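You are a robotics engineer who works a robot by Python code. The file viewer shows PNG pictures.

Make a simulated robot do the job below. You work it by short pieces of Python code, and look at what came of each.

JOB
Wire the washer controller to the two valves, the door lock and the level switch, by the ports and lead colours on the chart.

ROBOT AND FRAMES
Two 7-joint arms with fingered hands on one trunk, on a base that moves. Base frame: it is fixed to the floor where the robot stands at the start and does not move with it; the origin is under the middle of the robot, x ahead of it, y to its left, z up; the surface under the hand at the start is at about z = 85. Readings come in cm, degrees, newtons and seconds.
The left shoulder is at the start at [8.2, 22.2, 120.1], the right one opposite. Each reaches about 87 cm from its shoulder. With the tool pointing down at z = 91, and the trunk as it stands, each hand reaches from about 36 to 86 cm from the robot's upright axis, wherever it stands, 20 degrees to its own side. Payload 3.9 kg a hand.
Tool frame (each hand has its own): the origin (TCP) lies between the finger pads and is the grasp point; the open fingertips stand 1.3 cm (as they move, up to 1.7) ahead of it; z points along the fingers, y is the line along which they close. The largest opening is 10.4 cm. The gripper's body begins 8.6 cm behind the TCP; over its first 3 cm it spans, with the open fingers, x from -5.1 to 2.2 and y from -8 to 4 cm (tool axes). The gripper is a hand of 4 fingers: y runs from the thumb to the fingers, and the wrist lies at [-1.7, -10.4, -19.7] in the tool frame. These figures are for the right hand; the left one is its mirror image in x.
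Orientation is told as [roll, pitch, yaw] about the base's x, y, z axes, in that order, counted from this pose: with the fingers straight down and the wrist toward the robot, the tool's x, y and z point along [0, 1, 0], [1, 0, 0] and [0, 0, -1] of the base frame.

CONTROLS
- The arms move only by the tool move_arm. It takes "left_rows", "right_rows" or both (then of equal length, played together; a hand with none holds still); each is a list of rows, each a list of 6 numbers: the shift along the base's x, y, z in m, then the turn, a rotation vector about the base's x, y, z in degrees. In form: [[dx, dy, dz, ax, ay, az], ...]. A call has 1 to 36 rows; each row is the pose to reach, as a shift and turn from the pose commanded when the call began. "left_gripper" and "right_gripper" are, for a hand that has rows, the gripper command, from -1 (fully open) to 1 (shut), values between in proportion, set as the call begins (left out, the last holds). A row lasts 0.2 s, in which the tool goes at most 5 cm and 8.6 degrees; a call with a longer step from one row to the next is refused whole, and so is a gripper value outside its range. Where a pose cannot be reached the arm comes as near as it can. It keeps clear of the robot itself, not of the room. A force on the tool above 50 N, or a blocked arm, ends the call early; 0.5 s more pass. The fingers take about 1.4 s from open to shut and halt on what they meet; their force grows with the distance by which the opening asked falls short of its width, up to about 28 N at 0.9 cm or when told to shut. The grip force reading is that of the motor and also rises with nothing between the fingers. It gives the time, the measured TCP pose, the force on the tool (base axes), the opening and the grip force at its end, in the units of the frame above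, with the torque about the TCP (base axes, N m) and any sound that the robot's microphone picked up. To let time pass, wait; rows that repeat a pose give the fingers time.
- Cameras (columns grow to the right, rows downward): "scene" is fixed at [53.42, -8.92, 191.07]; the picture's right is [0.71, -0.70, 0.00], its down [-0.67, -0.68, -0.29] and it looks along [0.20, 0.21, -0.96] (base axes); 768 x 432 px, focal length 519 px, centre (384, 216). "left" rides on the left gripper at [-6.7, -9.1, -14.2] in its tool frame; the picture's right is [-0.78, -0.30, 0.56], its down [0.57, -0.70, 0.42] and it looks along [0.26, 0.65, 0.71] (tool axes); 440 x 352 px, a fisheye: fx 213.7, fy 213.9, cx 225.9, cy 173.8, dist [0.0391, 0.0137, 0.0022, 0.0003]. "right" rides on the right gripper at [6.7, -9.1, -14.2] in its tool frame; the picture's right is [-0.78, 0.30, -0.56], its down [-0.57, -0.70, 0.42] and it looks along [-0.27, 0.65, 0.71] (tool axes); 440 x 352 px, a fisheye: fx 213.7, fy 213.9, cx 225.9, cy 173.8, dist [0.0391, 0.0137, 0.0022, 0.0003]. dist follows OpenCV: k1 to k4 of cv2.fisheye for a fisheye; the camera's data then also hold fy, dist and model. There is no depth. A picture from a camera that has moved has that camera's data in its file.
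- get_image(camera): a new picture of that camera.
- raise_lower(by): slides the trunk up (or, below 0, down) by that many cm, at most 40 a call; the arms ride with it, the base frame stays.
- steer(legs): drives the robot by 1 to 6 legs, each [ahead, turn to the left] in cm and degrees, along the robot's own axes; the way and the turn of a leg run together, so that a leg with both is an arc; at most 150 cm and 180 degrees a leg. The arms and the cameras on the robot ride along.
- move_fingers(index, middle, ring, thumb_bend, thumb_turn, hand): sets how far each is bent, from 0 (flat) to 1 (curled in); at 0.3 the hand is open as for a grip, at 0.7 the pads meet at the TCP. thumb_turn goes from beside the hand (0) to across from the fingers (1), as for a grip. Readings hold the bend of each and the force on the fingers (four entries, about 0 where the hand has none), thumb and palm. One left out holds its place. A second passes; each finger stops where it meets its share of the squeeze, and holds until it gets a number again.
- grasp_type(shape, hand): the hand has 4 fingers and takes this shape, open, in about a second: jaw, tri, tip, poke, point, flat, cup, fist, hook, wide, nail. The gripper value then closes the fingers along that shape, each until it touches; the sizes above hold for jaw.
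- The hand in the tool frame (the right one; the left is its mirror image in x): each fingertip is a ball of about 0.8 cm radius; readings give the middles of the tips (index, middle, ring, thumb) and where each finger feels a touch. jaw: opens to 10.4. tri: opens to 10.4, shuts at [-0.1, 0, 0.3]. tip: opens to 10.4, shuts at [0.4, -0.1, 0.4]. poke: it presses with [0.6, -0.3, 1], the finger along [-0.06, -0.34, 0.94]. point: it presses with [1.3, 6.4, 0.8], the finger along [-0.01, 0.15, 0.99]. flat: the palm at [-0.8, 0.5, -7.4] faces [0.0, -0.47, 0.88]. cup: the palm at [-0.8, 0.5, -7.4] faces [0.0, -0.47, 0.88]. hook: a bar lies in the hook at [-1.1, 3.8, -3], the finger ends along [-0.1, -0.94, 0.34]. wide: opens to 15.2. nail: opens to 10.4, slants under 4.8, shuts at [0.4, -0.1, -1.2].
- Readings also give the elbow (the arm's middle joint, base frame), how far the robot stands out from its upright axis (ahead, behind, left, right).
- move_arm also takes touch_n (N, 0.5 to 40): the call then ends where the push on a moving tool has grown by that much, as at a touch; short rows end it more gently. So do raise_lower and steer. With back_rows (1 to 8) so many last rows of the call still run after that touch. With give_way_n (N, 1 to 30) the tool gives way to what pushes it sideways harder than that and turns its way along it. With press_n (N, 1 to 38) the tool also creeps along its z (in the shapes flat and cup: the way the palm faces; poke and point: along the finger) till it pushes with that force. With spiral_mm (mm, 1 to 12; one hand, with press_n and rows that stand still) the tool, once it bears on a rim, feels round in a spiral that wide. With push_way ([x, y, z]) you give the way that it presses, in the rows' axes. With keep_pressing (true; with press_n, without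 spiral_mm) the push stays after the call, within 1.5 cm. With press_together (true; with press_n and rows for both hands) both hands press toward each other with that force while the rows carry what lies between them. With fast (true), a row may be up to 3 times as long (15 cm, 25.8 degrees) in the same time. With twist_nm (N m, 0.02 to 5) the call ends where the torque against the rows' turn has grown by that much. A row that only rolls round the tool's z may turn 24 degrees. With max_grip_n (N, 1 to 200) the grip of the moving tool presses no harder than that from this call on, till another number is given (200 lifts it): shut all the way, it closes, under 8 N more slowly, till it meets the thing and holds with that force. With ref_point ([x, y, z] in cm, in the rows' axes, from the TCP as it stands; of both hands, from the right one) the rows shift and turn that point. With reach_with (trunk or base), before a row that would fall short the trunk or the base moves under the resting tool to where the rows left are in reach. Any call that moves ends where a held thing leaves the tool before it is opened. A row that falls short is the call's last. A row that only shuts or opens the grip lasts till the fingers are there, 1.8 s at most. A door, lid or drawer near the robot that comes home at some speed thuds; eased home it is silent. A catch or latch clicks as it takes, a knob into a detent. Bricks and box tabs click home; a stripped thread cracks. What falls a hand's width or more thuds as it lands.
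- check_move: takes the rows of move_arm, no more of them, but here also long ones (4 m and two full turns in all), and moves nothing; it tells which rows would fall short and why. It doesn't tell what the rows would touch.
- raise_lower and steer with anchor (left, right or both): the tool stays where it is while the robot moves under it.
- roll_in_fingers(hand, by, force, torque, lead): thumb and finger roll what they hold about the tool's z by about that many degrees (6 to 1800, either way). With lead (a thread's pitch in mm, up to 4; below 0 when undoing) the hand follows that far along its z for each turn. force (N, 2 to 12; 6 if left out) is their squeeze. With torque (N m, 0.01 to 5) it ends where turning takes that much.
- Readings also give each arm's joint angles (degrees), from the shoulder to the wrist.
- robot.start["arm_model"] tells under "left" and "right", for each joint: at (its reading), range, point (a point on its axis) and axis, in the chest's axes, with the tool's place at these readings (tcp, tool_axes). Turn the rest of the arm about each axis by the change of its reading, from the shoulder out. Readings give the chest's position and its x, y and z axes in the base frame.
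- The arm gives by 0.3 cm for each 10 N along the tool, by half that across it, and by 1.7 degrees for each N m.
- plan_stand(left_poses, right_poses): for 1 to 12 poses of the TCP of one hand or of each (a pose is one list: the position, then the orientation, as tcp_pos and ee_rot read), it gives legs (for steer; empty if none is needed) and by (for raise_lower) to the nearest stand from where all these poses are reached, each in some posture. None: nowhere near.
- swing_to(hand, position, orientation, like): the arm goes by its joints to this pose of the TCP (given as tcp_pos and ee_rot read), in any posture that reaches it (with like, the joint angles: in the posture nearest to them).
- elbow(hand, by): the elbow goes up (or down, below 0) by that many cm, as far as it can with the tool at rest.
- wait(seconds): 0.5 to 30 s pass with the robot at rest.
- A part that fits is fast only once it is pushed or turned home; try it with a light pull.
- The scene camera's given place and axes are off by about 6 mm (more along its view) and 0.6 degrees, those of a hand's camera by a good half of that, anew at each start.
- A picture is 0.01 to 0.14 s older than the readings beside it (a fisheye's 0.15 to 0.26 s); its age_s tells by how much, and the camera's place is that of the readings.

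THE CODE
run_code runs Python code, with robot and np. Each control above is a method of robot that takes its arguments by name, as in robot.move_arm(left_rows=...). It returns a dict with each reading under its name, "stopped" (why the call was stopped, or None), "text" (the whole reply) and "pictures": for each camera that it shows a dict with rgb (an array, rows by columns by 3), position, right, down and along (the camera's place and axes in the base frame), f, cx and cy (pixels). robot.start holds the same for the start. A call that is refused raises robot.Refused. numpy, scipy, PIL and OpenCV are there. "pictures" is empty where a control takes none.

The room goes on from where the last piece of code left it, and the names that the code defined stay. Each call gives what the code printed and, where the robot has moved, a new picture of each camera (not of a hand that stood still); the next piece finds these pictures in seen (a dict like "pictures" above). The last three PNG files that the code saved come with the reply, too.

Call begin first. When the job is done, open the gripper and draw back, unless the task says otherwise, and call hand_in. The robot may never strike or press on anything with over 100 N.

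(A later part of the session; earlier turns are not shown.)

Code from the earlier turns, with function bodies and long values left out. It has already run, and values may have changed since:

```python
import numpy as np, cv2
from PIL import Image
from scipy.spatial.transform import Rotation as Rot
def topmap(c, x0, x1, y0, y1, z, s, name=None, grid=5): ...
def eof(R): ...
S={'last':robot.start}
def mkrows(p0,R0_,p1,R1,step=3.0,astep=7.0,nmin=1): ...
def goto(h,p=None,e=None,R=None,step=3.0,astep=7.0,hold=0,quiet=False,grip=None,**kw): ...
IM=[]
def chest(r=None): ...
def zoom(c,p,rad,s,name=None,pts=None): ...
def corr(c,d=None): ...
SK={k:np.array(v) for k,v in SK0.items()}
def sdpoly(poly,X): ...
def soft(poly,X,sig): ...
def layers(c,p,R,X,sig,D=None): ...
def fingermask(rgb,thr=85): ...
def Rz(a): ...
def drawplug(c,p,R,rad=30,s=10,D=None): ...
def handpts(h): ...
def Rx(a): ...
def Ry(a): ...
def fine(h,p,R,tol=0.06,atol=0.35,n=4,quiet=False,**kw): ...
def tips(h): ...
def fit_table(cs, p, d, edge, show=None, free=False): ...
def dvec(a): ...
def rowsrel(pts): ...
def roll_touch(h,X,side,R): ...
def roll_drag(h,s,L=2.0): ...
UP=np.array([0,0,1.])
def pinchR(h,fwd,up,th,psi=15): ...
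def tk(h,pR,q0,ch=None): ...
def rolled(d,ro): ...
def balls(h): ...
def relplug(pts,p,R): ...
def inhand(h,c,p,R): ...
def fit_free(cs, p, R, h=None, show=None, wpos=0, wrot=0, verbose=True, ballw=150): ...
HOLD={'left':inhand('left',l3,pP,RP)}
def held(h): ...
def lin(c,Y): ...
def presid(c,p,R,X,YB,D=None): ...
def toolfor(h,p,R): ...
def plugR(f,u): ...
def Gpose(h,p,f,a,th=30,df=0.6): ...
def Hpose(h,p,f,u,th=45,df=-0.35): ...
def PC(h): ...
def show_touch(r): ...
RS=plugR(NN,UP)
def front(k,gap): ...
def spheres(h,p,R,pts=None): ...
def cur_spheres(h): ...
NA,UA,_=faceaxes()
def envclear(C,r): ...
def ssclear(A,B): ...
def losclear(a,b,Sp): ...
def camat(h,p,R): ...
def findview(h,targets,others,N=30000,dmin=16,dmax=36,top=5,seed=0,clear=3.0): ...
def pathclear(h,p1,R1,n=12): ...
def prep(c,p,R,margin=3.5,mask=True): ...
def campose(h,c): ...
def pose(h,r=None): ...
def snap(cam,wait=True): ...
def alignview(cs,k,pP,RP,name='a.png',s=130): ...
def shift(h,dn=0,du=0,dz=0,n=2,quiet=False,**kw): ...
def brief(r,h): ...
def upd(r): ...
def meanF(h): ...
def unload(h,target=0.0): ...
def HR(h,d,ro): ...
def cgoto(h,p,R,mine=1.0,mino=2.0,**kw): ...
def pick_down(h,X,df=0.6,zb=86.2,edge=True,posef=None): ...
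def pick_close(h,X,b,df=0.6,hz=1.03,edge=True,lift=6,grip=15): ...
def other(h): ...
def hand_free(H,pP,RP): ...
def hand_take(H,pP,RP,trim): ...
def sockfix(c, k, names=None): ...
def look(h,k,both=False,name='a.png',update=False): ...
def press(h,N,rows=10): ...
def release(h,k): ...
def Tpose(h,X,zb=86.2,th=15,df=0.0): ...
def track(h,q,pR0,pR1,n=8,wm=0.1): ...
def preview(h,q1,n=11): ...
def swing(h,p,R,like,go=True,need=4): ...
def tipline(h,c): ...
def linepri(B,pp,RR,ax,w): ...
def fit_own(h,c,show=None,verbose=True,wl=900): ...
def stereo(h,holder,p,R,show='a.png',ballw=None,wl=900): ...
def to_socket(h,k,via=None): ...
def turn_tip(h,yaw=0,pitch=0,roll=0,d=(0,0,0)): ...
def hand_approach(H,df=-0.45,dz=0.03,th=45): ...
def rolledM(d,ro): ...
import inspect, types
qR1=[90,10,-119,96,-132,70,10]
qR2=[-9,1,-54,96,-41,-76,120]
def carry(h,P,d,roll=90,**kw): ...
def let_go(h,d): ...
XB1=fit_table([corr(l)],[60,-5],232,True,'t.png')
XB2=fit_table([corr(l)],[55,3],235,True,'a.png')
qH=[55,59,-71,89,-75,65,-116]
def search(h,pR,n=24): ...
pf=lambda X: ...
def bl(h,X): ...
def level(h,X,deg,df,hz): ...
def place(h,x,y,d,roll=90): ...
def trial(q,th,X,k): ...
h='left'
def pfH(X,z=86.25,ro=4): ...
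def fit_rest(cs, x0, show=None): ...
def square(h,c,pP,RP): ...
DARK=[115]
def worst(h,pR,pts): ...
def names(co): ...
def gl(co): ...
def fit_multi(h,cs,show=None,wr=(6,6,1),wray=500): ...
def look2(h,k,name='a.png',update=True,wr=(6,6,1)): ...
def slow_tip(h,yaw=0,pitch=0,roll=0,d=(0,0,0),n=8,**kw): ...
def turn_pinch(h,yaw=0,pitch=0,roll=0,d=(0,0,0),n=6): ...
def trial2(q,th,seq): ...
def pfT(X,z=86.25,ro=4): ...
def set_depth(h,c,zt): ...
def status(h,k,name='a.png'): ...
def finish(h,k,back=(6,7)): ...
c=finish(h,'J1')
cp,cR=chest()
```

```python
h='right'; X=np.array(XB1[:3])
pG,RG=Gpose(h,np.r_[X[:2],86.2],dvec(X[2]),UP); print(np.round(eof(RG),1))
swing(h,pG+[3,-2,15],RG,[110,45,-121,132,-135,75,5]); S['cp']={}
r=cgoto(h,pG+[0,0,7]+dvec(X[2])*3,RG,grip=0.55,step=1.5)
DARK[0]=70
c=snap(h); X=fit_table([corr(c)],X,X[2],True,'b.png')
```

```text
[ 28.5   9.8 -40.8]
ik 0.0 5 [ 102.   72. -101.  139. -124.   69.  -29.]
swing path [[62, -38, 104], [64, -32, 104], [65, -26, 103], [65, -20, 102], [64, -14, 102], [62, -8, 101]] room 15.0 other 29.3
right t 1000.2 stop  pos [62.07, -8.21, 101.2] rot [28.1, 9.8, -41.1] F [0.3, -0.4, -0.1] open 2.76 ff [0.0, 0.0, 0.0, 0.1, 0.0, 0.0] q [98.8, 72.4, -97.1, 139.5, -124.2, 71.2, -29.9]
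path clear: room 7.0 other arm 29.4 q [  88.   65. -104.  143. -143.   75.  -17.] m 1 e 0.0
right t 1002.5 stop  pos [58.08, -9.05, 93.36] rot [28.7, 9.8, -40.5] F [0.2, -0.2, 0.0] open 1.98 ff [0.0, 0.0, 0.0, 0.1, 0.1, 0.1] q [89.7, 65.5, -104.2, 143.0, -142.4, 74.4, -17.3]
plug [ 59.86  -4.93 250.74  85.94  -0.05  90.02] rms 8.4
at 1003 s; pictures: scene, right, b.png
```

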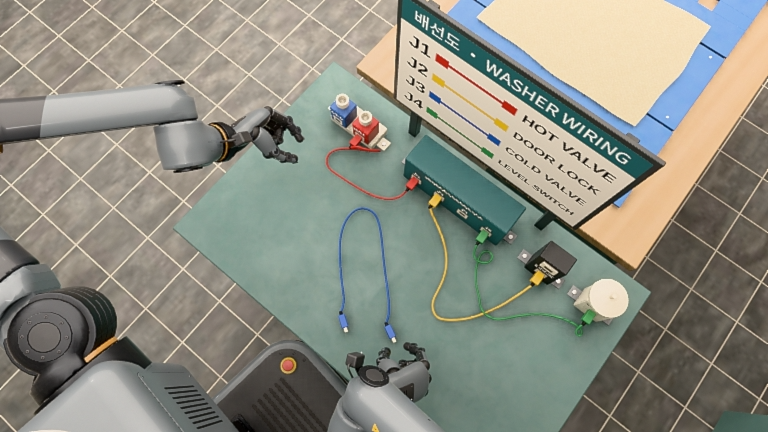

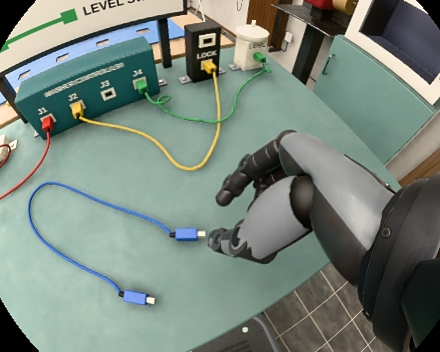

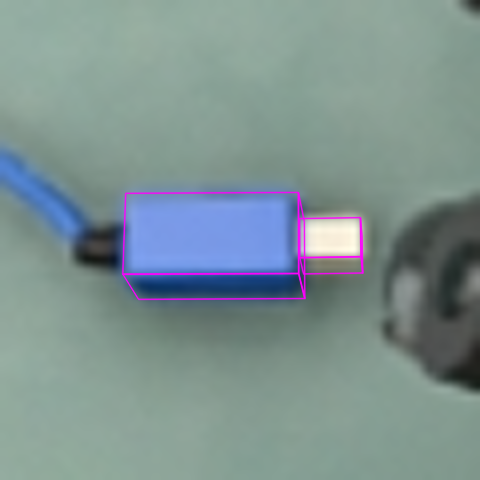

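```python
exec(inspect.getsource(pick_close).replace("Rx(90 if edge else 0)","Rx((90 if h=='left' else -90) if edge else 0)"))
pG,RG=Gpose(h,np.r_[X[:2],86.2],dvec(X[2]),UP); print(robot.check_move(right_rows=mkrows(*pose(h),pG,RG,1.5,7))['text'])
X,b=pick_down(h,X)
```

```text
every row is in reach
right fingertips at the last pose, as now bent (base frame): [[61.4, -6.1, 86.0], [57.8, -8.6, 89.9], [56.2, -9.9, 89.7], [57.8, -4.5, 86.4]]
plug [ 59.71  -4.94 251.01  85.84   0.03  89.99] rms 15.5
right t 1007.6 stop  pos [59.46, -5.98, 86.28] rot [28.6, 9.7, -36.6] F [0.5, 0.5, -0.3] open 1.98 ff [0.0, 0.1, 0.0, 0.0, 0.0, 0.0] q [81.2, 53.2, -106.3, 131.6, -152.1, 72.3, -16.2]
plug [ 59.95  -4.9  251.1   85.84  -0.    89.96] rms 11.9
balls (f,l,height) [[0.74, 1.81, 0.78], [0.35, -2.16, 1.33]] [0.1, 0.0, 0.0, 0.0, 0.0, 0.1]
at 1008 s; pictures: scene, right, a.png
```

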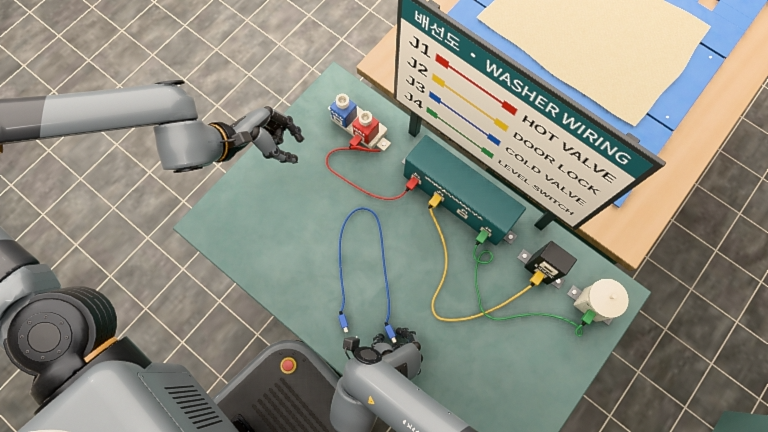

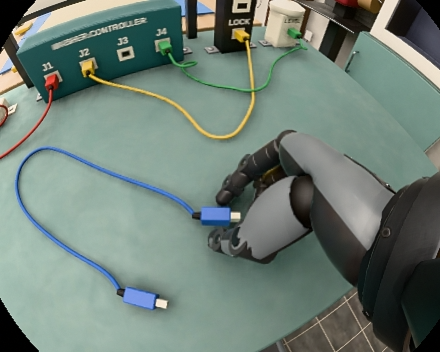

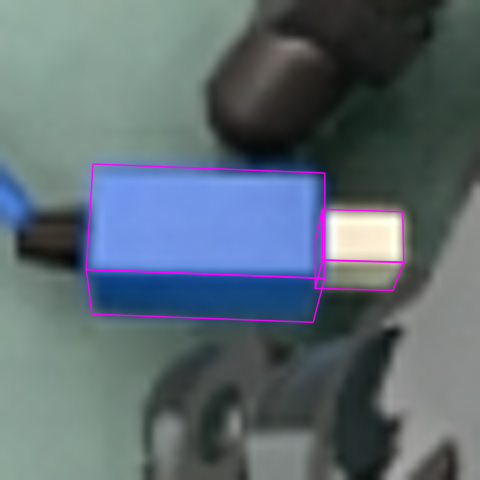

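```python
pick_close(h,X,b,df=0.6,hz=1.03,lift=6)
P=np.array([66,4,99.]); f,a,u=rolledM(250,-35)
pP,RP=held(h); print('u now',np.round(RP[:,2],2),'u wanted',np.round(u,2))
pt,Rt=toolfor(h,P,plugR(f,u)); print(np.round(eof(Rt),1))
if S['last']['right_finger forces'][0]>4:
    cgoto(h,pt,Rt,step=1.5,astep=4)
    c=snap(h); pP,RP=fit_own(h,c,'b.png'); HOLD[h]=inhand(h,c,pP,RP)
```

```text
closed 0.65 [6.3, 0.1, 0.1, 0.0, 6.5, 0.0] None
own fit: moved [ 0.25  0.12 -0.3 ] turned [-2.3 -4.8 -0. ] tip moved [ 0.24  0.13 -0.12] tips [[0.58, -0.24, 1.3], [0.53, -0.27, -1.19]]
None [6.8, 0.1, 0.0, 0.0, 6.8, 0.1]
own fit: moved [ 0.03 -0.02  0.08] turned [ 3.4  5.5 -4. ] tip moved [ 0.02 -0.17 -0.14] tips [[0.6, -0.16, 1.39], [0.68, -0.26, -1.13]]
balls in plug [[0.6, -0.16, 1.39], [0.68, -0.26, -1.13]]
u now [ 0.94 -0.33  0.02] u wanted [ 0.77 -0.28  0.57]
[ 42.2 -21.4 -37.2]
path clear: room 6.7 other arm 20.5 q [  94.   30. -101.  127. -159.  105.  -13.] m 5 e 0.0
right t 1016.7 stop  pos [65.5, 3.1, 99.46] rot [42.2, -21.1, -37.3] F [0.7, -0.5, 0.6] open 0.86 ff [6.7, 0.1, 0.0, 0.0, 6.7, 0.0] q [105.7, 24.7, -107.9, 124.8, -149.5, 100.6, -2.6]
own fit: moved [0.01 0.   0.04] turned [-3.1  0.1 -1.4] tip moved [ 0.01 -0.05  0.03] tips [[0.59, -0.23, 1.34], [0.58, -0.35, -1.27]]
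at 1018 s; pictures: scene, right, a.png, b.png
```

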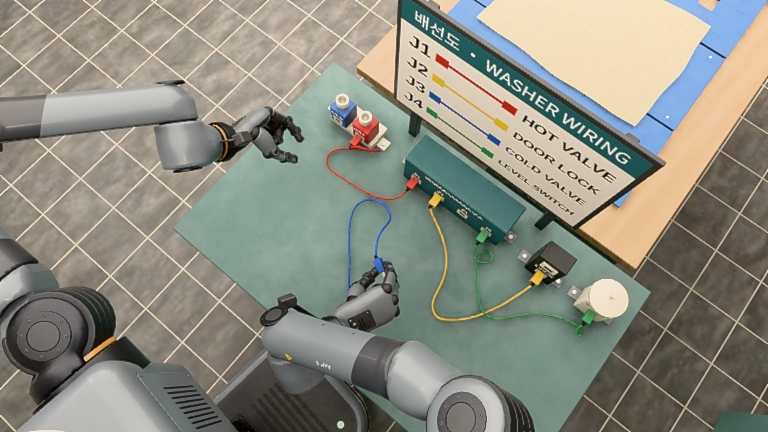

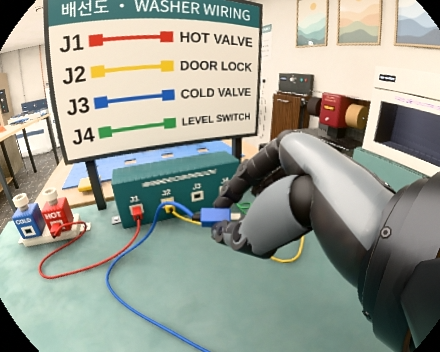

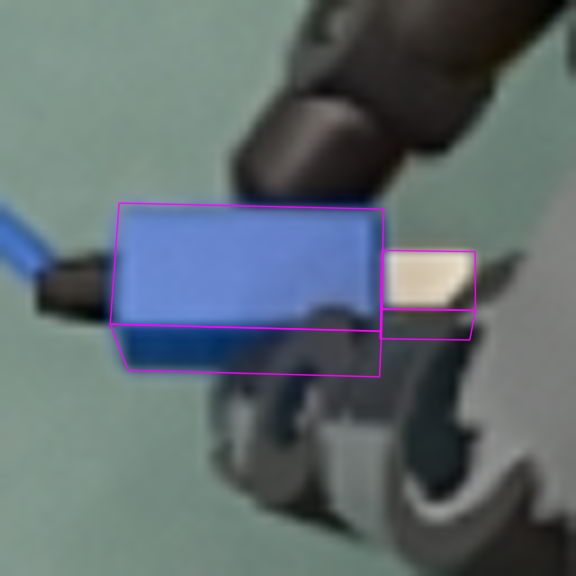

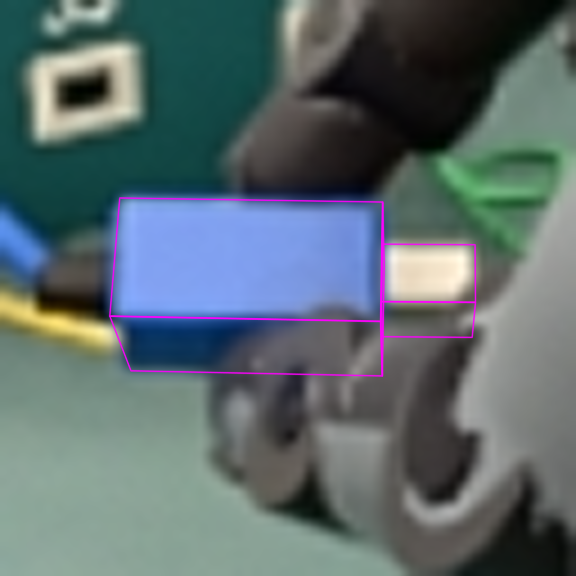

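```python
H='left'; G='right'
upd(robot.move_arm(left_rows=[[0]*6]*2,left_gripper=0.48))
pP,RP=held(G); pH,RH=Hpose(H,pP,RP[:,0],RP[:,2],th=45,df=-0.45)
ad=-0.35*RP[:,0]+0.937*RP[:,2]
print(np.round(eof(RH),1),np.round(pH+ad*7,1))
cgoto(H,pH+ad*10+[0,4,2],RH,mino=0.5,step=2,astep=4)
cgoto(H,pH+ad*7,RH,mino=0.5,step=1.5)
pP,RP=stereo(H,G,*held(G),show='b.png')
```

```text
[-18.4  68.    9.1] [ 72.4   5.3 102.6]
path clear: room 0.8 other arm 9.4 q [  91.   47. -104.   53.  -38.   93. -140.] m 22 e 0.0
Traceback (most recent call last):
  File "code199", line 7, in <module>
    cgoto(H,pH+ad*10+[0,4,2],RH,mino=0.5,step=2,astep=4)
    ~~~~~^^^^^^^^^^^^^^^^^^^^^^^^^^^^^^^^^^^^^^^^^^^^^^^
  File "code66", line 6, in cgoto
    if me<mine or mo<mino: raise RuntimeError('not clear')
                           ^^^^^^^^^^^^^^^^^^^^^^^^^^^^^^^
RuntimeError: not clear
at 1018 s; pictures: scene
```

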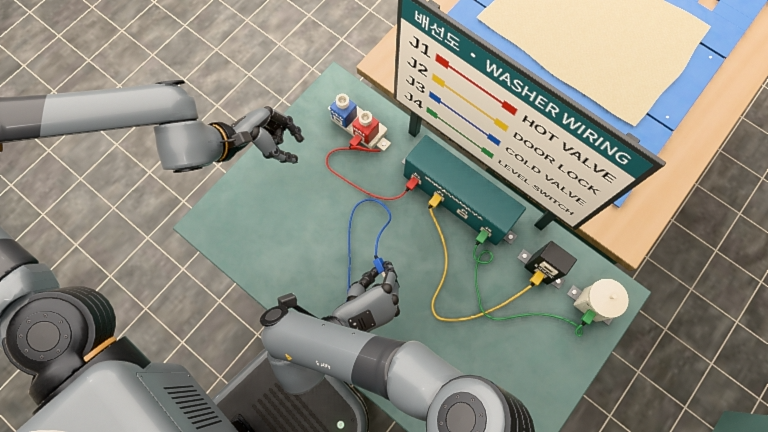

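```python
O=cur_spheres(G); q=np.array(S['last']['left_joint angles']); prev=pose(H)
for off in ([-1,12,7],[2,6,7],list(ad*6),list(ad*3),[0,0,0]):
    pR=(pH+np.array(off),RH); q,e,m,pts=track(H,q,prev,pR,wm=0.02); prev=pR
    print(np.round(off,1),'e%.1f m%.0f'%(e,m),np.round(q).astype(int).tolist(),worst(H,pR,pts),'other %.1f'%ssclear(spheres(H,*pR,pts),O))
```

```text
[-1 12  7] e0.0 m22 [87, 73, -98, 85, -46, 88, -136] room 9.6 (sphere 15/29 at [ 77.  27. 123.] r5.5) other 11.4
[2 6 7] e0.0 m26 [85, 61, -93, 77, -47, 89, -131] room 7.3 (sphere 15/29 at [ 80.  21. 123.] r5.5) other 6.8
[5.2 0.3 2.9] e0.0 m27 [82, 47, -91, 63, -49, 87, -130] room 4.7 (sphere 15/29 at [ 83.  15. 119.] r5.5) other 3.5
[2.6 0.1 1.4] e0.0 m28 [79, 50, -88, 71, -52, 84, -127] room 7.4 (sphere 15/29 at [ 80.  15. 117.] r5.5) other 0.9
[0 0 0] e0.0 m31 [75, 53, -86, 78, -55, 82, -124] room 10.0 (sphere 15/29 at [ 78.  15. 116.] r5.5) other 0.2
at 1018 s; pictures: none, as the robot has not moved
```

```python
cgoto(H,pH+[-1,12,7],RH,mino=0.5,step=2,astep=4,quiet=True)
cgoto(H,pH+[3,5,7],RH,mino=0.5,step=1.5,quiet=True)
cgoto(H,pH+ad*6,RH,mino=0.5,step=1.2)
pP,RP=stereo(H,G,*held(G),show='b.png')
```

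```text
path clear: room 9.6 other arm 11.4 q [  92.   72. -107.   85.  -43.   85. -138.] m 30 e 0.0
path clear: room 6.4 other arm 6.3 q [  94.   58. -107.   75.  -38.   85. -135.] m 30 e 0.0
path clear: room 4.7 other arm 3.5 q [  91.   47. -107.   65.  -37.   82. -135.] m 33 e 0.0
left t 1026.7 stop  pos [71.59, 5.12, 102.12] rot [-18.5, 68.2, 9.0] F [0.8, -0.1, 0.0] open 2.65 ff [0.0, 0.0, 0.0, 0.1, 0.1, 0.0] q [90.3, 46.5, -106.3, 64.1, -37.2, 82.8, -135.2]
stereo moved [0.03 0.43 0.13] [ 0.2  0.8 -2.3] p [66.3   3.86 98.9 ] ypr [-112.9   -2.6  -58.2] tips [[0.52, -0.74, 1.08], [0.66, -0.77, -1.37]]
at 1027 s; pictures: scene, left, b.png
```

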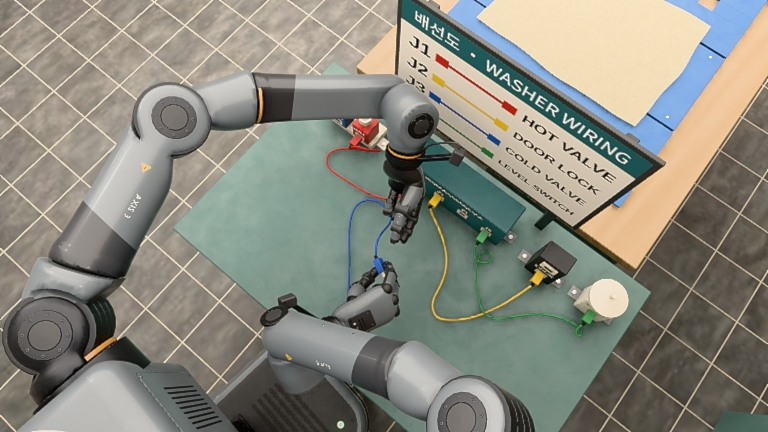

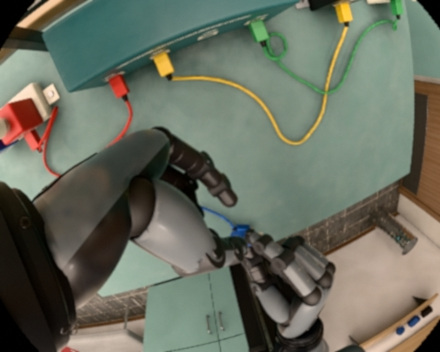

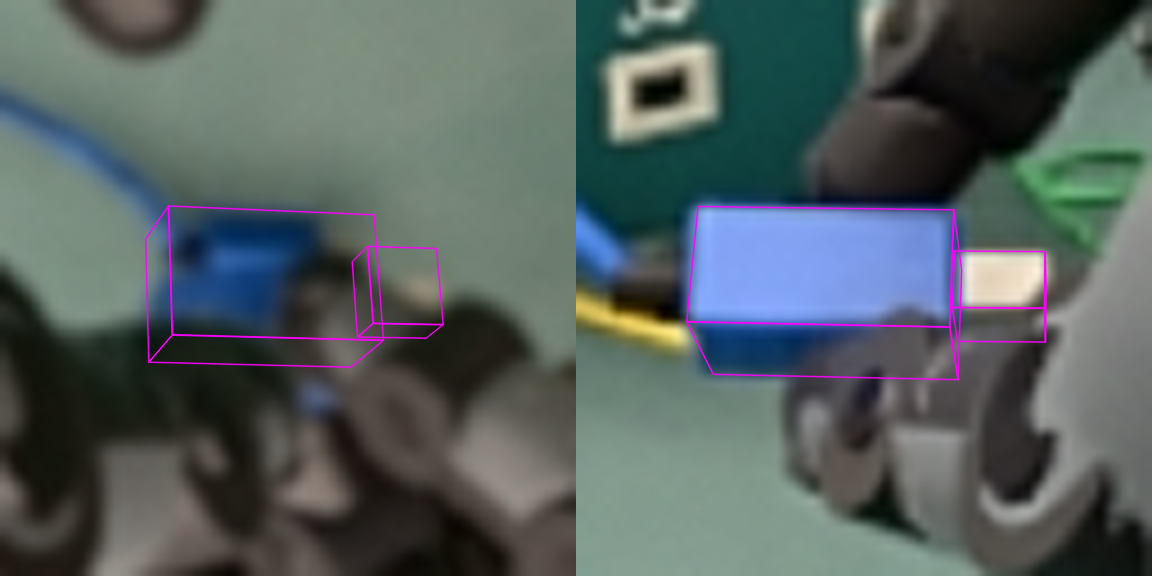

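```python
c=snap(G); pP,RP=held(G); HOLD[G]=inhand(G,c,pP-RP@np.array([0.03,0.43,0.13]),RP); pP,RP=fit_own(G,c); HOLD[G]=inhand(G,c,pP,RP)
pH,RH=Hpose(H,pP,RP[:,0],RP[:,2],th=45,df=-0.45)
r=goto(H,pH-2.2*RP[:,0]+3.0*RP[:,2],R=RH,step=0.6,touch_n=3)
a_=snap(H); b_=snap(G,False)
Image.fromarray(np.hstack([drawplug(corr(c_),pP,RP,50,7) for c_ in (a_,b_)])).save('a.png')
```

```text
own fit: moved [ 0.15  0.03 -0.02] turned [-0.1  0.8 -1.4] tip moved [ 0.15 -0.02 -0.05] tips [[0.44, -0.36, 1.25], [0.62, -0.38, -1.2]]
left t 1029.2 stop  pos [69.57, 5.88, 100.59] rot [-23.9, 68.4, 0.8] F [-0.3, -1.2, -0.6] open 2.65 ff [0.1, 0.0, 0.1, 0.0, 0.1, 0.0] q [88.3, 48.6, -106.7, 68.4, -37.9, 80.2, -138.9]
at 1030 s; pictures: scene, left, a.png
```

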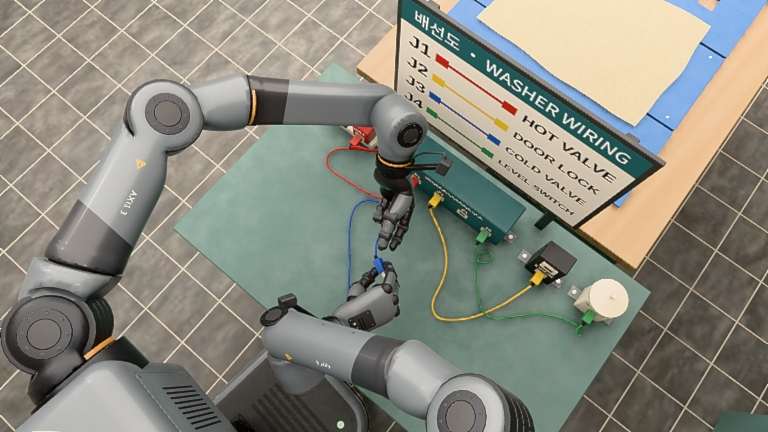

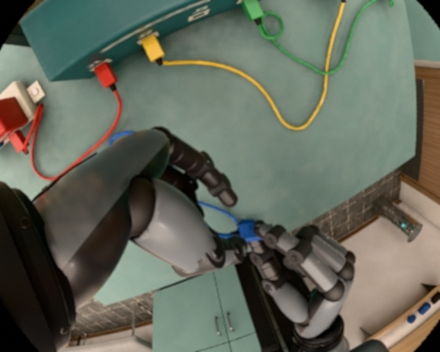

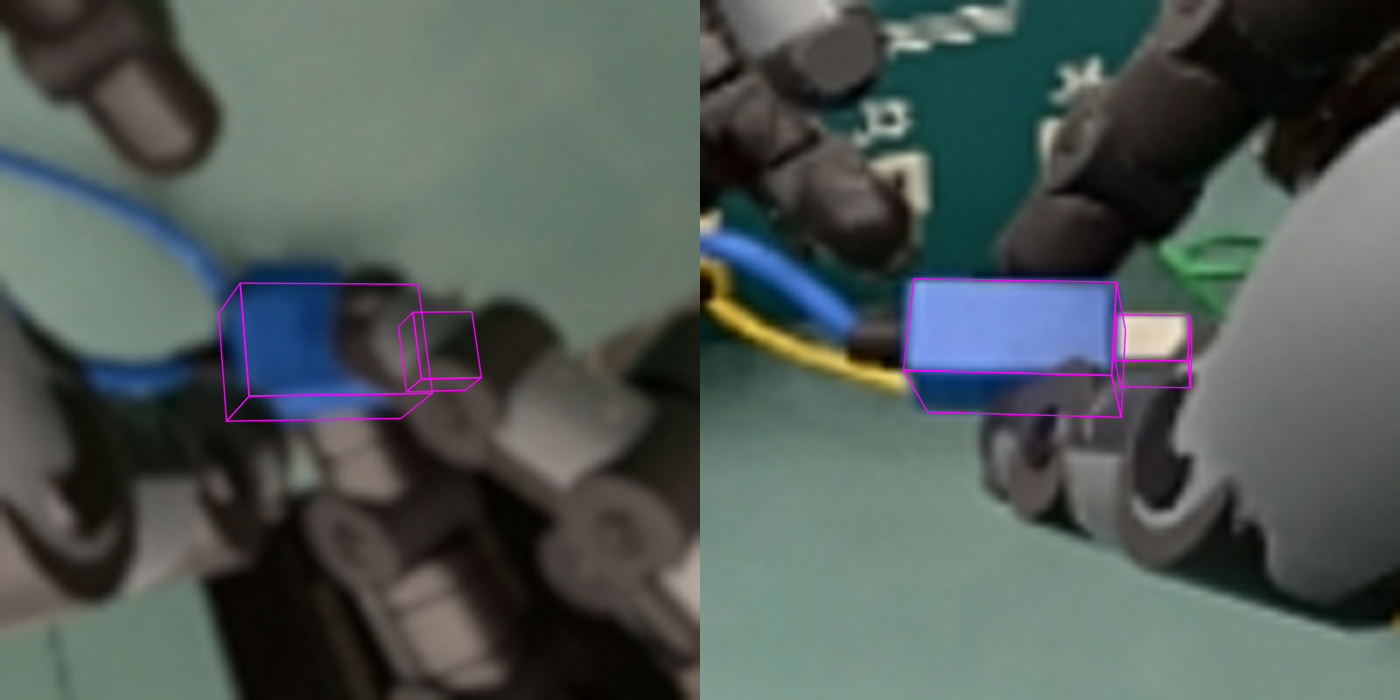

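```python
pH,RH=Hpose(H,pP+0.03*RP[:,2],RP[:,0],RP[:,2],th=45,df=-0.45)
r=goto(H,pH-0.8*RP[:,0]+1.3*RP[:,2],R=RH,step=0.4,touch_n=3); snap(H)
if not r['stopped']: r=goto(H,pH,R=RH,step=0.2,touch_n=3)
a_=snap(H); b_=snap(G,False)
pP,RP=fit_own(G,b_)
print('forces',S['last']['left_finger forces'],S['last']['right_finger forces'])
bb=relplug(balls(H),pP,RP); print('receiver balls in plug',bb.tolist(),'mean',np.round(bb.mean(0),2))
Image.fromarray(np.hstack([drawplug(corr(c_),pP,RP,36,9) for c_ in (a_,b_)])).save('a.png')
```

```text
left t 1031.3 stop  pos [67.55, 5.26, 99.87] rot [-23.8, 69.1, 0.9] F [0.3, 0.6, 0.6] open 2.65 ff [0.0, 0.0, 0.0, 0.0, 0.0, 0.0] q [87.8, 50.0, -106.4, 73.2, -38.7, 77.9, -136.6]
left t 1035.3 stop  pos [66.47, 4.96, 99.22] rot [-24.8, 68.7, -0.6] F [0.7, -0.3, -0.4] open 2.65 ff [0.0, 0.1, 0.0, 0.1, 0.0, 0.0] q [87.3, 51.0, -106.2, 76.2, -39.7, 75.8, -136.1]
own fit: moved [ 0.02  0.02 -0.05] turned [-3.6 -2.6 -2.7] tip moved [ 0.02 -0.08  0.05] tips [[0.54, -0.4, 1.36], [0.56, -0.29, -1.19]]
forces [0.0, 0.1, 0.1, 0.0, 0.1, 0.0] [7.0, 0.0, 0.0, 0.1, 7.2, 0.1]
receiver balls in plug [[-0.58, 2.02, 0.27], [-0.29, -2.35, 0.27]] mean [-0.43 -0.17  0.27]
at 1038 s; pictures: scene, left, a.png
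```

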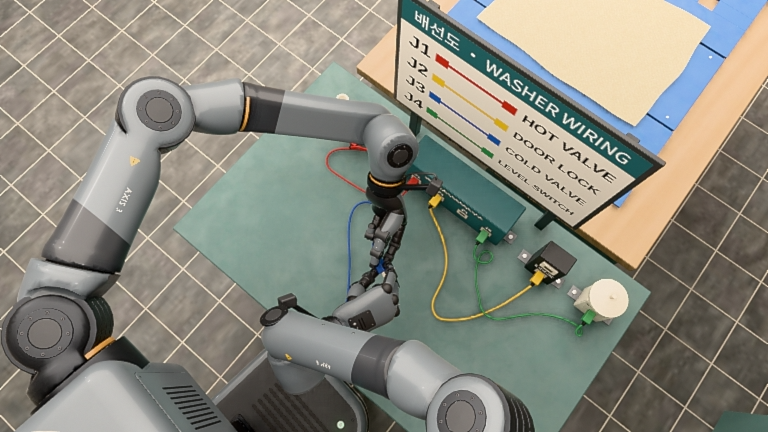

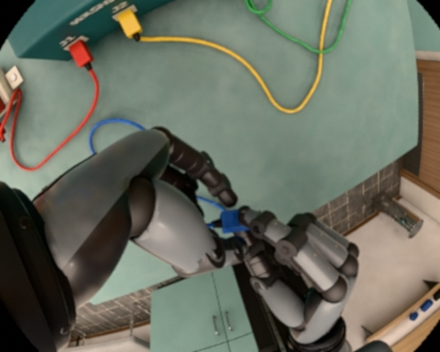

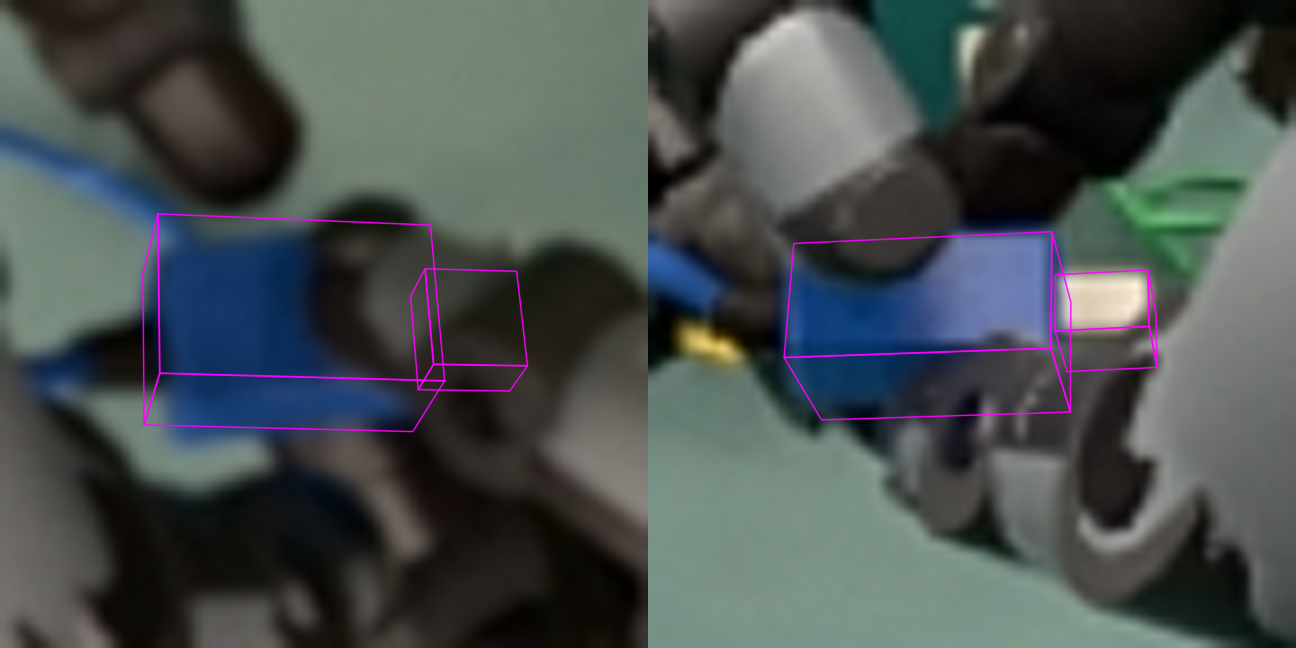

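```python
d=RP@np.array([-0.05,0.05,-0.22])
upd(robot.move_arm(left_rows=rowsrel([d/2,d])))
r=upd(robot.move_arm(left_rows=[[0]*6]*8,left_gripper=1,max_grip_n=16)); show_touch(r)
a_=snap(H); b_=snap(G,False); print(S['last']['left_finger forces'],S['last']['right_finger forces'],S['last']['left_opening'],relplug(balls(H),pP,RP).tolist())
Image.fromarray(np.hstack([drawplug(corr(c_),pP,RP,36,9) for c_ in (a_,b_)])).save('a.png')
```

```text
left_mean force: [0.65, -1.3, 0.11]
   left_opening: 0.81
   left_grip_force: 16.0
   left_finger forces: [16.9, 0.0, 0.0, 0.1, 15.5, 0.0]
   left_fingertips: [[-0.81, 1.25, 0.44], [1.14, -0.21, -5.6], [3.06, -0.49, -6.32], [0.23, -1.31, 0.21]]
   left_touch: [[-0.57, 0.79, 0.41], -, -, [-0.01, -0.73, 0.21]]
   right_mean force: [-0.67, 1.21, 0.0]
   right_opening: 0.72
   right_grip_force: 15.2
   right_finger forces: [13.2, 0.0, 0.0, 0.0, 13.9, 0.1]
   right_fingertips: [[0.88, 0.88, 0.39], [-1.12, -0.29, -5.63], [-2.98, -0.41, -6.51], [-0.12, -1.36, 0.28]]
   right_touch: [[0.61, 0.51, 0.3], -, -, [0.08, -0.69, 0.33]]
[16.8, 0.0, 0.1, 0.0, 15.5, 0.0] [13.2, 0.0, 0.0, 0.0, 13.8, 0.1] 0.81 [[-0.41, 1.4, 0.02], [-0.63, -1.36, -0.16]]
at 1045 s; pictures: scene, left, a.png
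```

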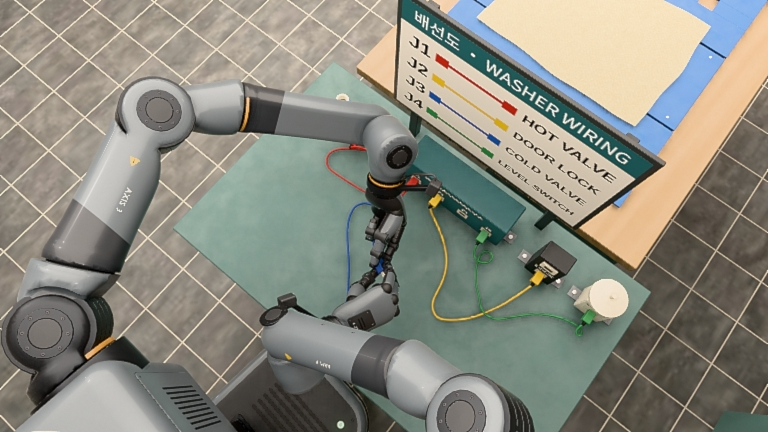

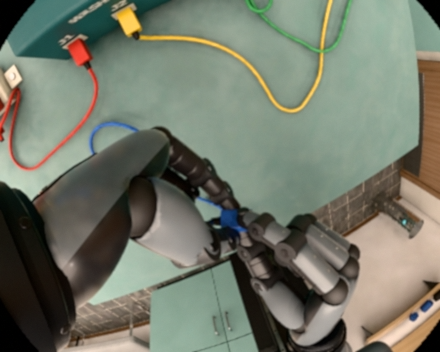

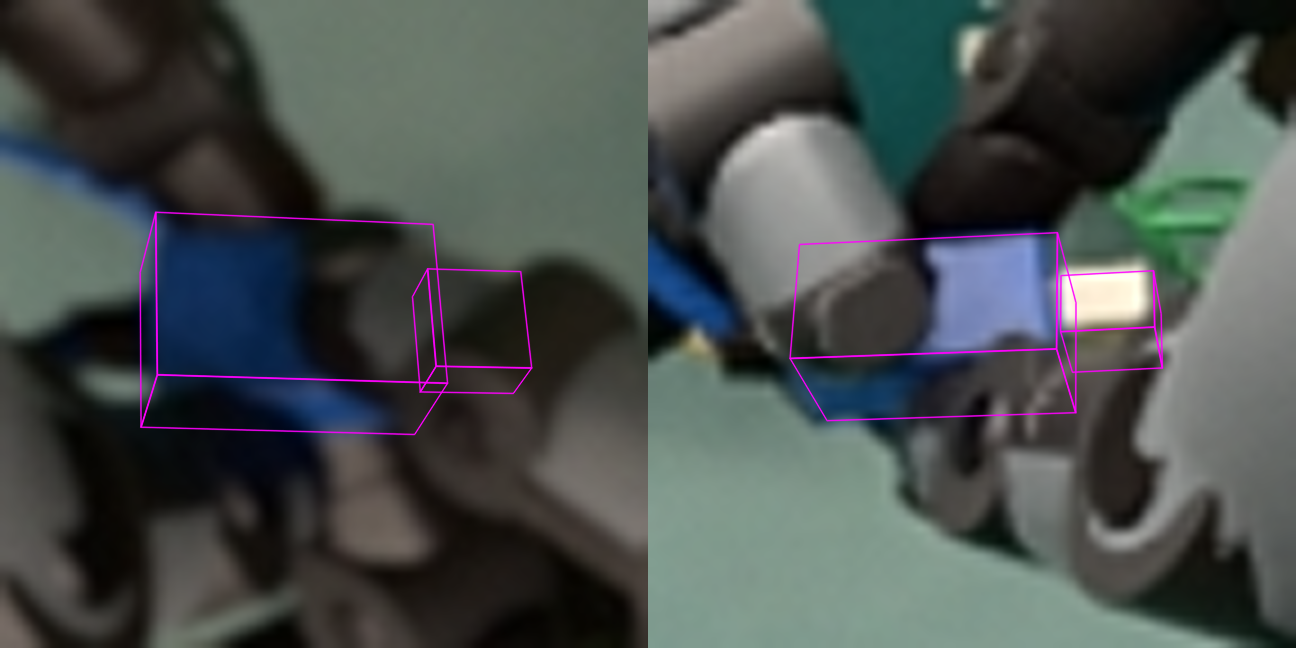

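```python
pP,RP=hand_free(H,pP,RP)
p0,Rc=pose(H); goto(H,p0+[0,2.0,0],step=0.8,quiet=True)
pP,RP=stereo(H,H,*held(H),show='b.png',wl=500); print(S['last']['left_finger forces'])
```

```text
None [15.8, 0.0, 0.0, 0.1, 16.0, 0.0]
stereo moved [-0.21  0.03 -0.13] [  7.4   2.5 -15.5] p [65.91  4.15 98.98] ypr [-124.3  -18.7  -52. ] tips [[-0.53, 1.1, -0.09], [-0.28, -1.55, -0.08]]
[15.9, 0.0, 0.0, 0.0, 16.0, 0.0]
tips in plug [[-0.53, 1.1, -0.09], [-0.28, -1.55, -0.08]]
stereo moved [-0.03  0.11 -0.17] [ 0.1 -0.1  0.8] p [65.95  6.27 98.94] ypr [-123.7  -18.1  -52. ] tips [[-0.54, 1.11, -0.05], [-0.33, -1.54, -0.04]]
[16.0, 0.1, 0.0, 0.0, 16.1, 0.0]
at 1058 s; pictures: scene, right, left, a.png, b.png
```

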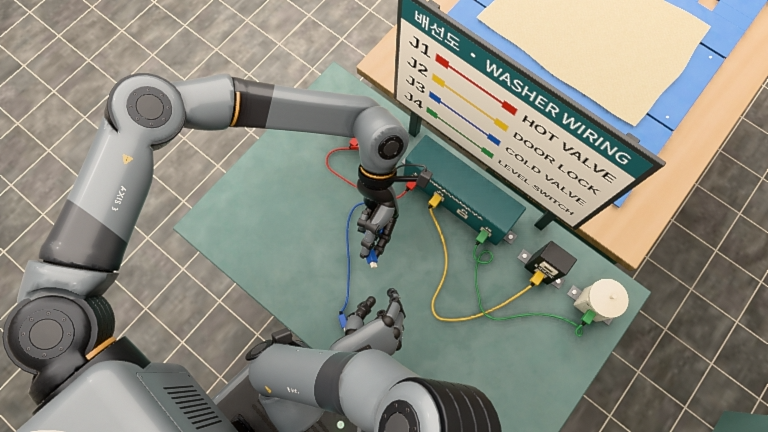

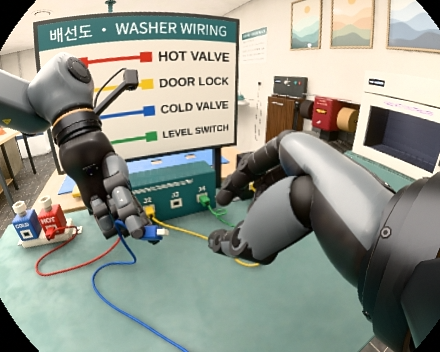

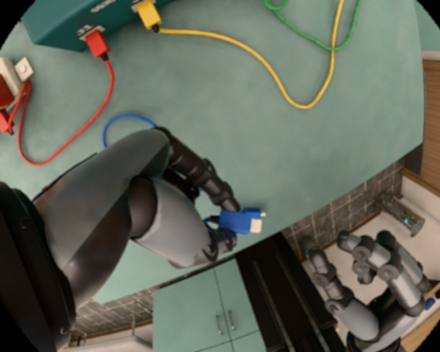

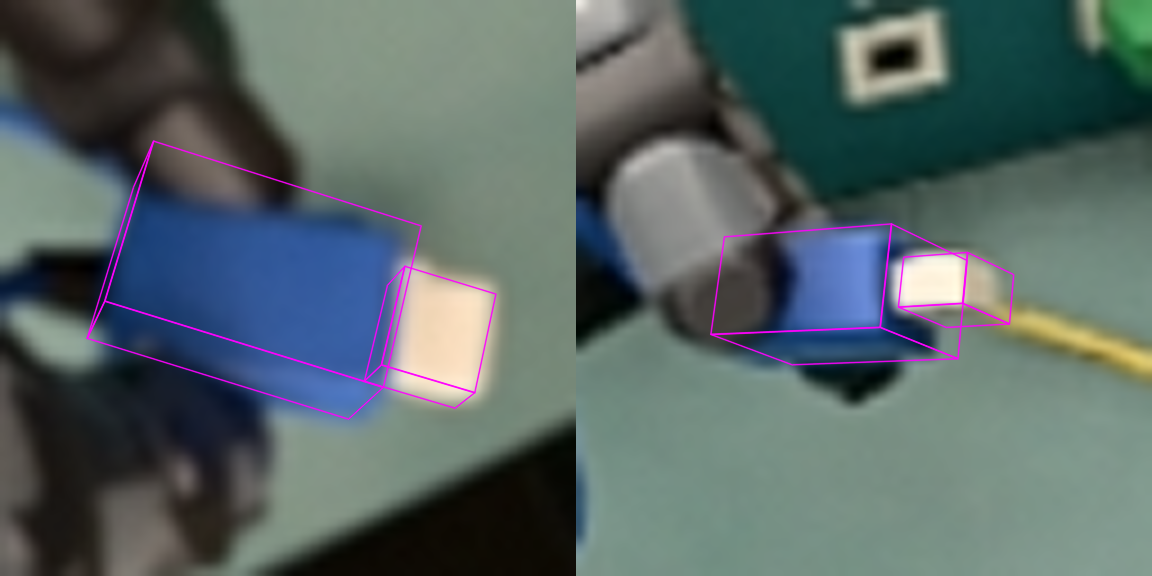

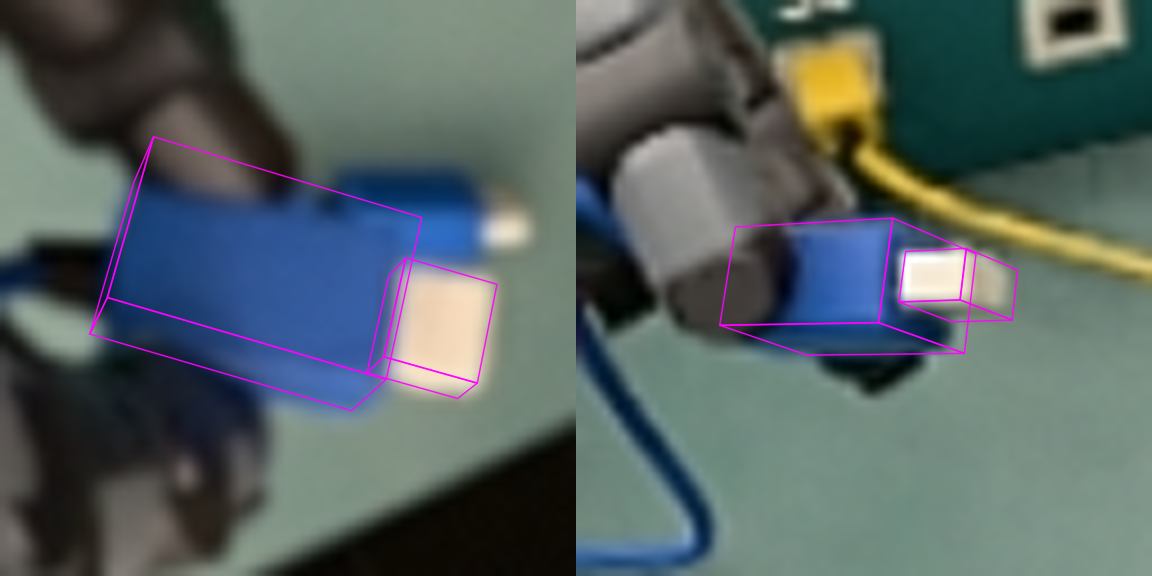

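```python
p0,Rc=pose(H); cgoto(H,p0+[2,3,0],Rc,step=1,quiet=True)
c=snap(H); pP,RP=held(H); Rq=square(H,c,pP,RP); pP=tipline(H,c).mean(0)+Rq[:,0]*0.5-0.1*Rq[:,1]
pP,RP=stereo(H,H,pP,Rq,show='b.png',wl=300); print(S['last']['left_finger forces'])
pn,Rn=Hpose(H,[0,0,0],[1,0,0],UP,th=45,df=-0.45); print('rel nominal',np.round(pn+Rn@HOLD[H][0],2),np.round(Rot.from_matrix(Rn@HOLD[H][1]).as_euler('ZYX',degrees=True),1))
```

```text
path clear: room 6.6 other arm 7.1 q [  87.   54. -108.   72.  -39.   80. -143.] m 29 e 0.0
stereo moved [-0.06  0.11 -0.17] [ 2.1 -0.6 -2.4] p [67.73  9.37 99.12] ypr [-121.9  -16.9  -50.5] tips [[-0.49, 1.31, 0.12], [-0.38, -1.34, 0.22]]
[16.0, 0.0, 0.0, 0.0, 16.3, 0.1]
rel nominal [-0.17 -0.18 -0.21] [-14.9  -1.2   6.2]
at 1064 s; pictures: scene, left, b.png
```

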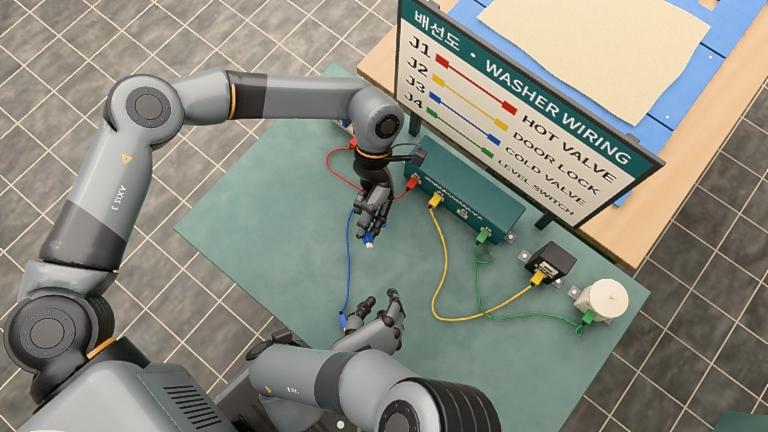

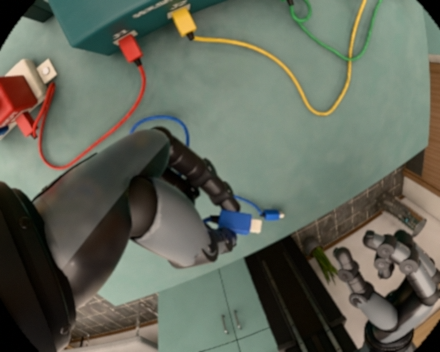

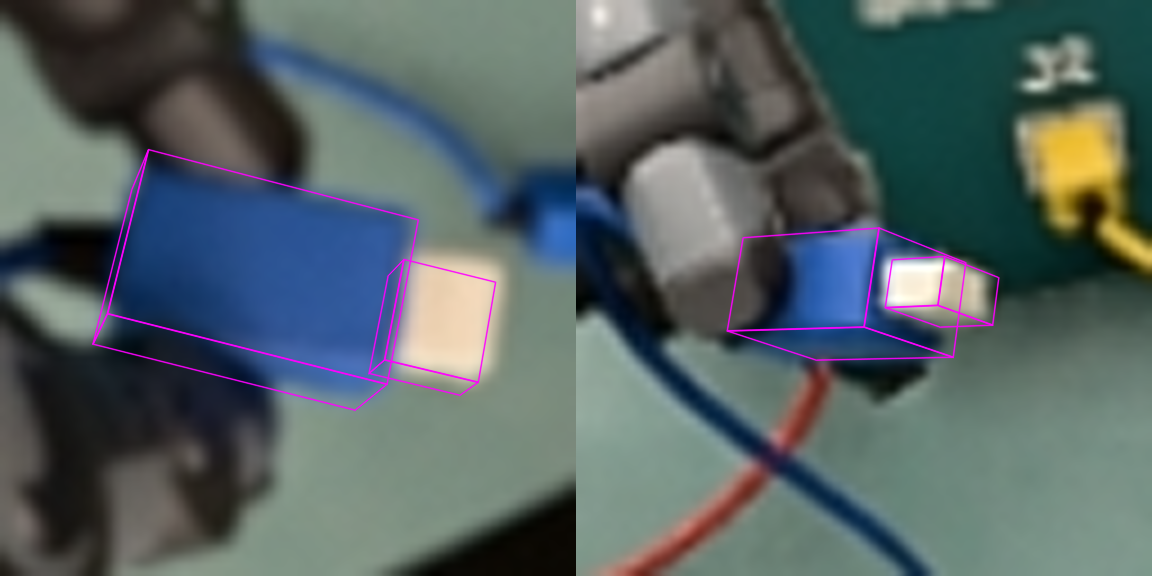

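```python
h='left'; c=[c_ for c_ in IM if c_['cam']=='left'][-1]
pP,RP=held(h); HOLD[h]=inhand(h,c,pP,RP@Rz(6)@Rx(-3))
for P_,R_ in (([68,14,100],Rz(262)@Rx(-25)),([70,21,99],Rz(295)),([72,28,97],Rz(335)),(front('cold',7)+[0,0,4],RS)):
    pt,Rt=toolfor(h,P_,R_); r=cgoto(h,pt,Rt,step=1.2,astep=4)
    if r['stopped']: break
DARK[0]=105
c=snap(h); HOLD[h]=fit_multi(h,[c],'a.png',wr=(4,6,1)); print(relplug(tipline(h,c),*held(h)).tolist(),np.round(Rot.from_matrix(held(h)[1]).as_euler('ZYX',degrees=True),1))
```

```text
path clear: room 7.7 other arm 10.6 q [  94.   86. -111.  109.  -64.   42. -118.] m 35 e 0.0
left t 1066.6 stop  pos [68.35, 14.63, 100.26] rot [-29.1, 37.2, 19.1] F [0.1, -0.3, 0.5] open 0.81 ff [16.1, 0.1, 0.0, 0.1, 16.4, 0.0] q [94.8, 84.9, -111.2, 108.4, -64.0, 43.0, -117.0]
path clear: room 12.2 other arm 14.3 q [  98.   97. -114.  131. -135.   41.  -37.] m 13 e 0.0
left t 1069.3 stop  pos [69.62, 21.74, 99.33] rot [-40.9, 13.8, 46.7] F [0.7, 0.5, -0.1] open 0.8 ff [16.2, 0.0, 0.1, 0.1, 16.5, 0.1] q [97.5, 98.3, -113.2, 131.9, -135.3, 40.9, -36.7]
path clear: room 9.8 other arm 12.5 q [  93.   85. -109.  127. -135.   72.    0.] m 17 e 0.0
left t 1072.0 stop  pos [71.25, 27.97, 97.24] rot [-41.1, 14.0, 87.0] F [0.5, 0.4, -0.7] open 0.8 ff [16.3, 0.0, 0.0, 0.1, 16.4, 0.1] q [93.9, 84.3, -110.0, 127.0, -135.2, 71.9, 2.0]
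path clear: room 6.9 other arm 12.1 q [  87.   71. -107.  108. -124.   84.   20.] m 31 e 0.0
left t 1074.1 stop  pos [72.95, 34.02, 93.12] rot [-40.3, 14.0, 118.5] F [0.8, -0.1, -0.1] open 0.8 ff [16.3, 0.1, 0.1, 0.1, 16.4, 0.0] q [85.9, 71.9, -106.2, 107.6, -123.7, 83.7, 19.1]
multi moved [ 0.07 -0.03  0.01] turned [ 6.2 -1.3 -2. ] rms 6.7
[[-0.5, 1.41, 0.06], [-0.68, -1.32, 0.19]] [ 4.5 -0.8  6.2]
at 1075 s; pictures: scene, left, a.png
```

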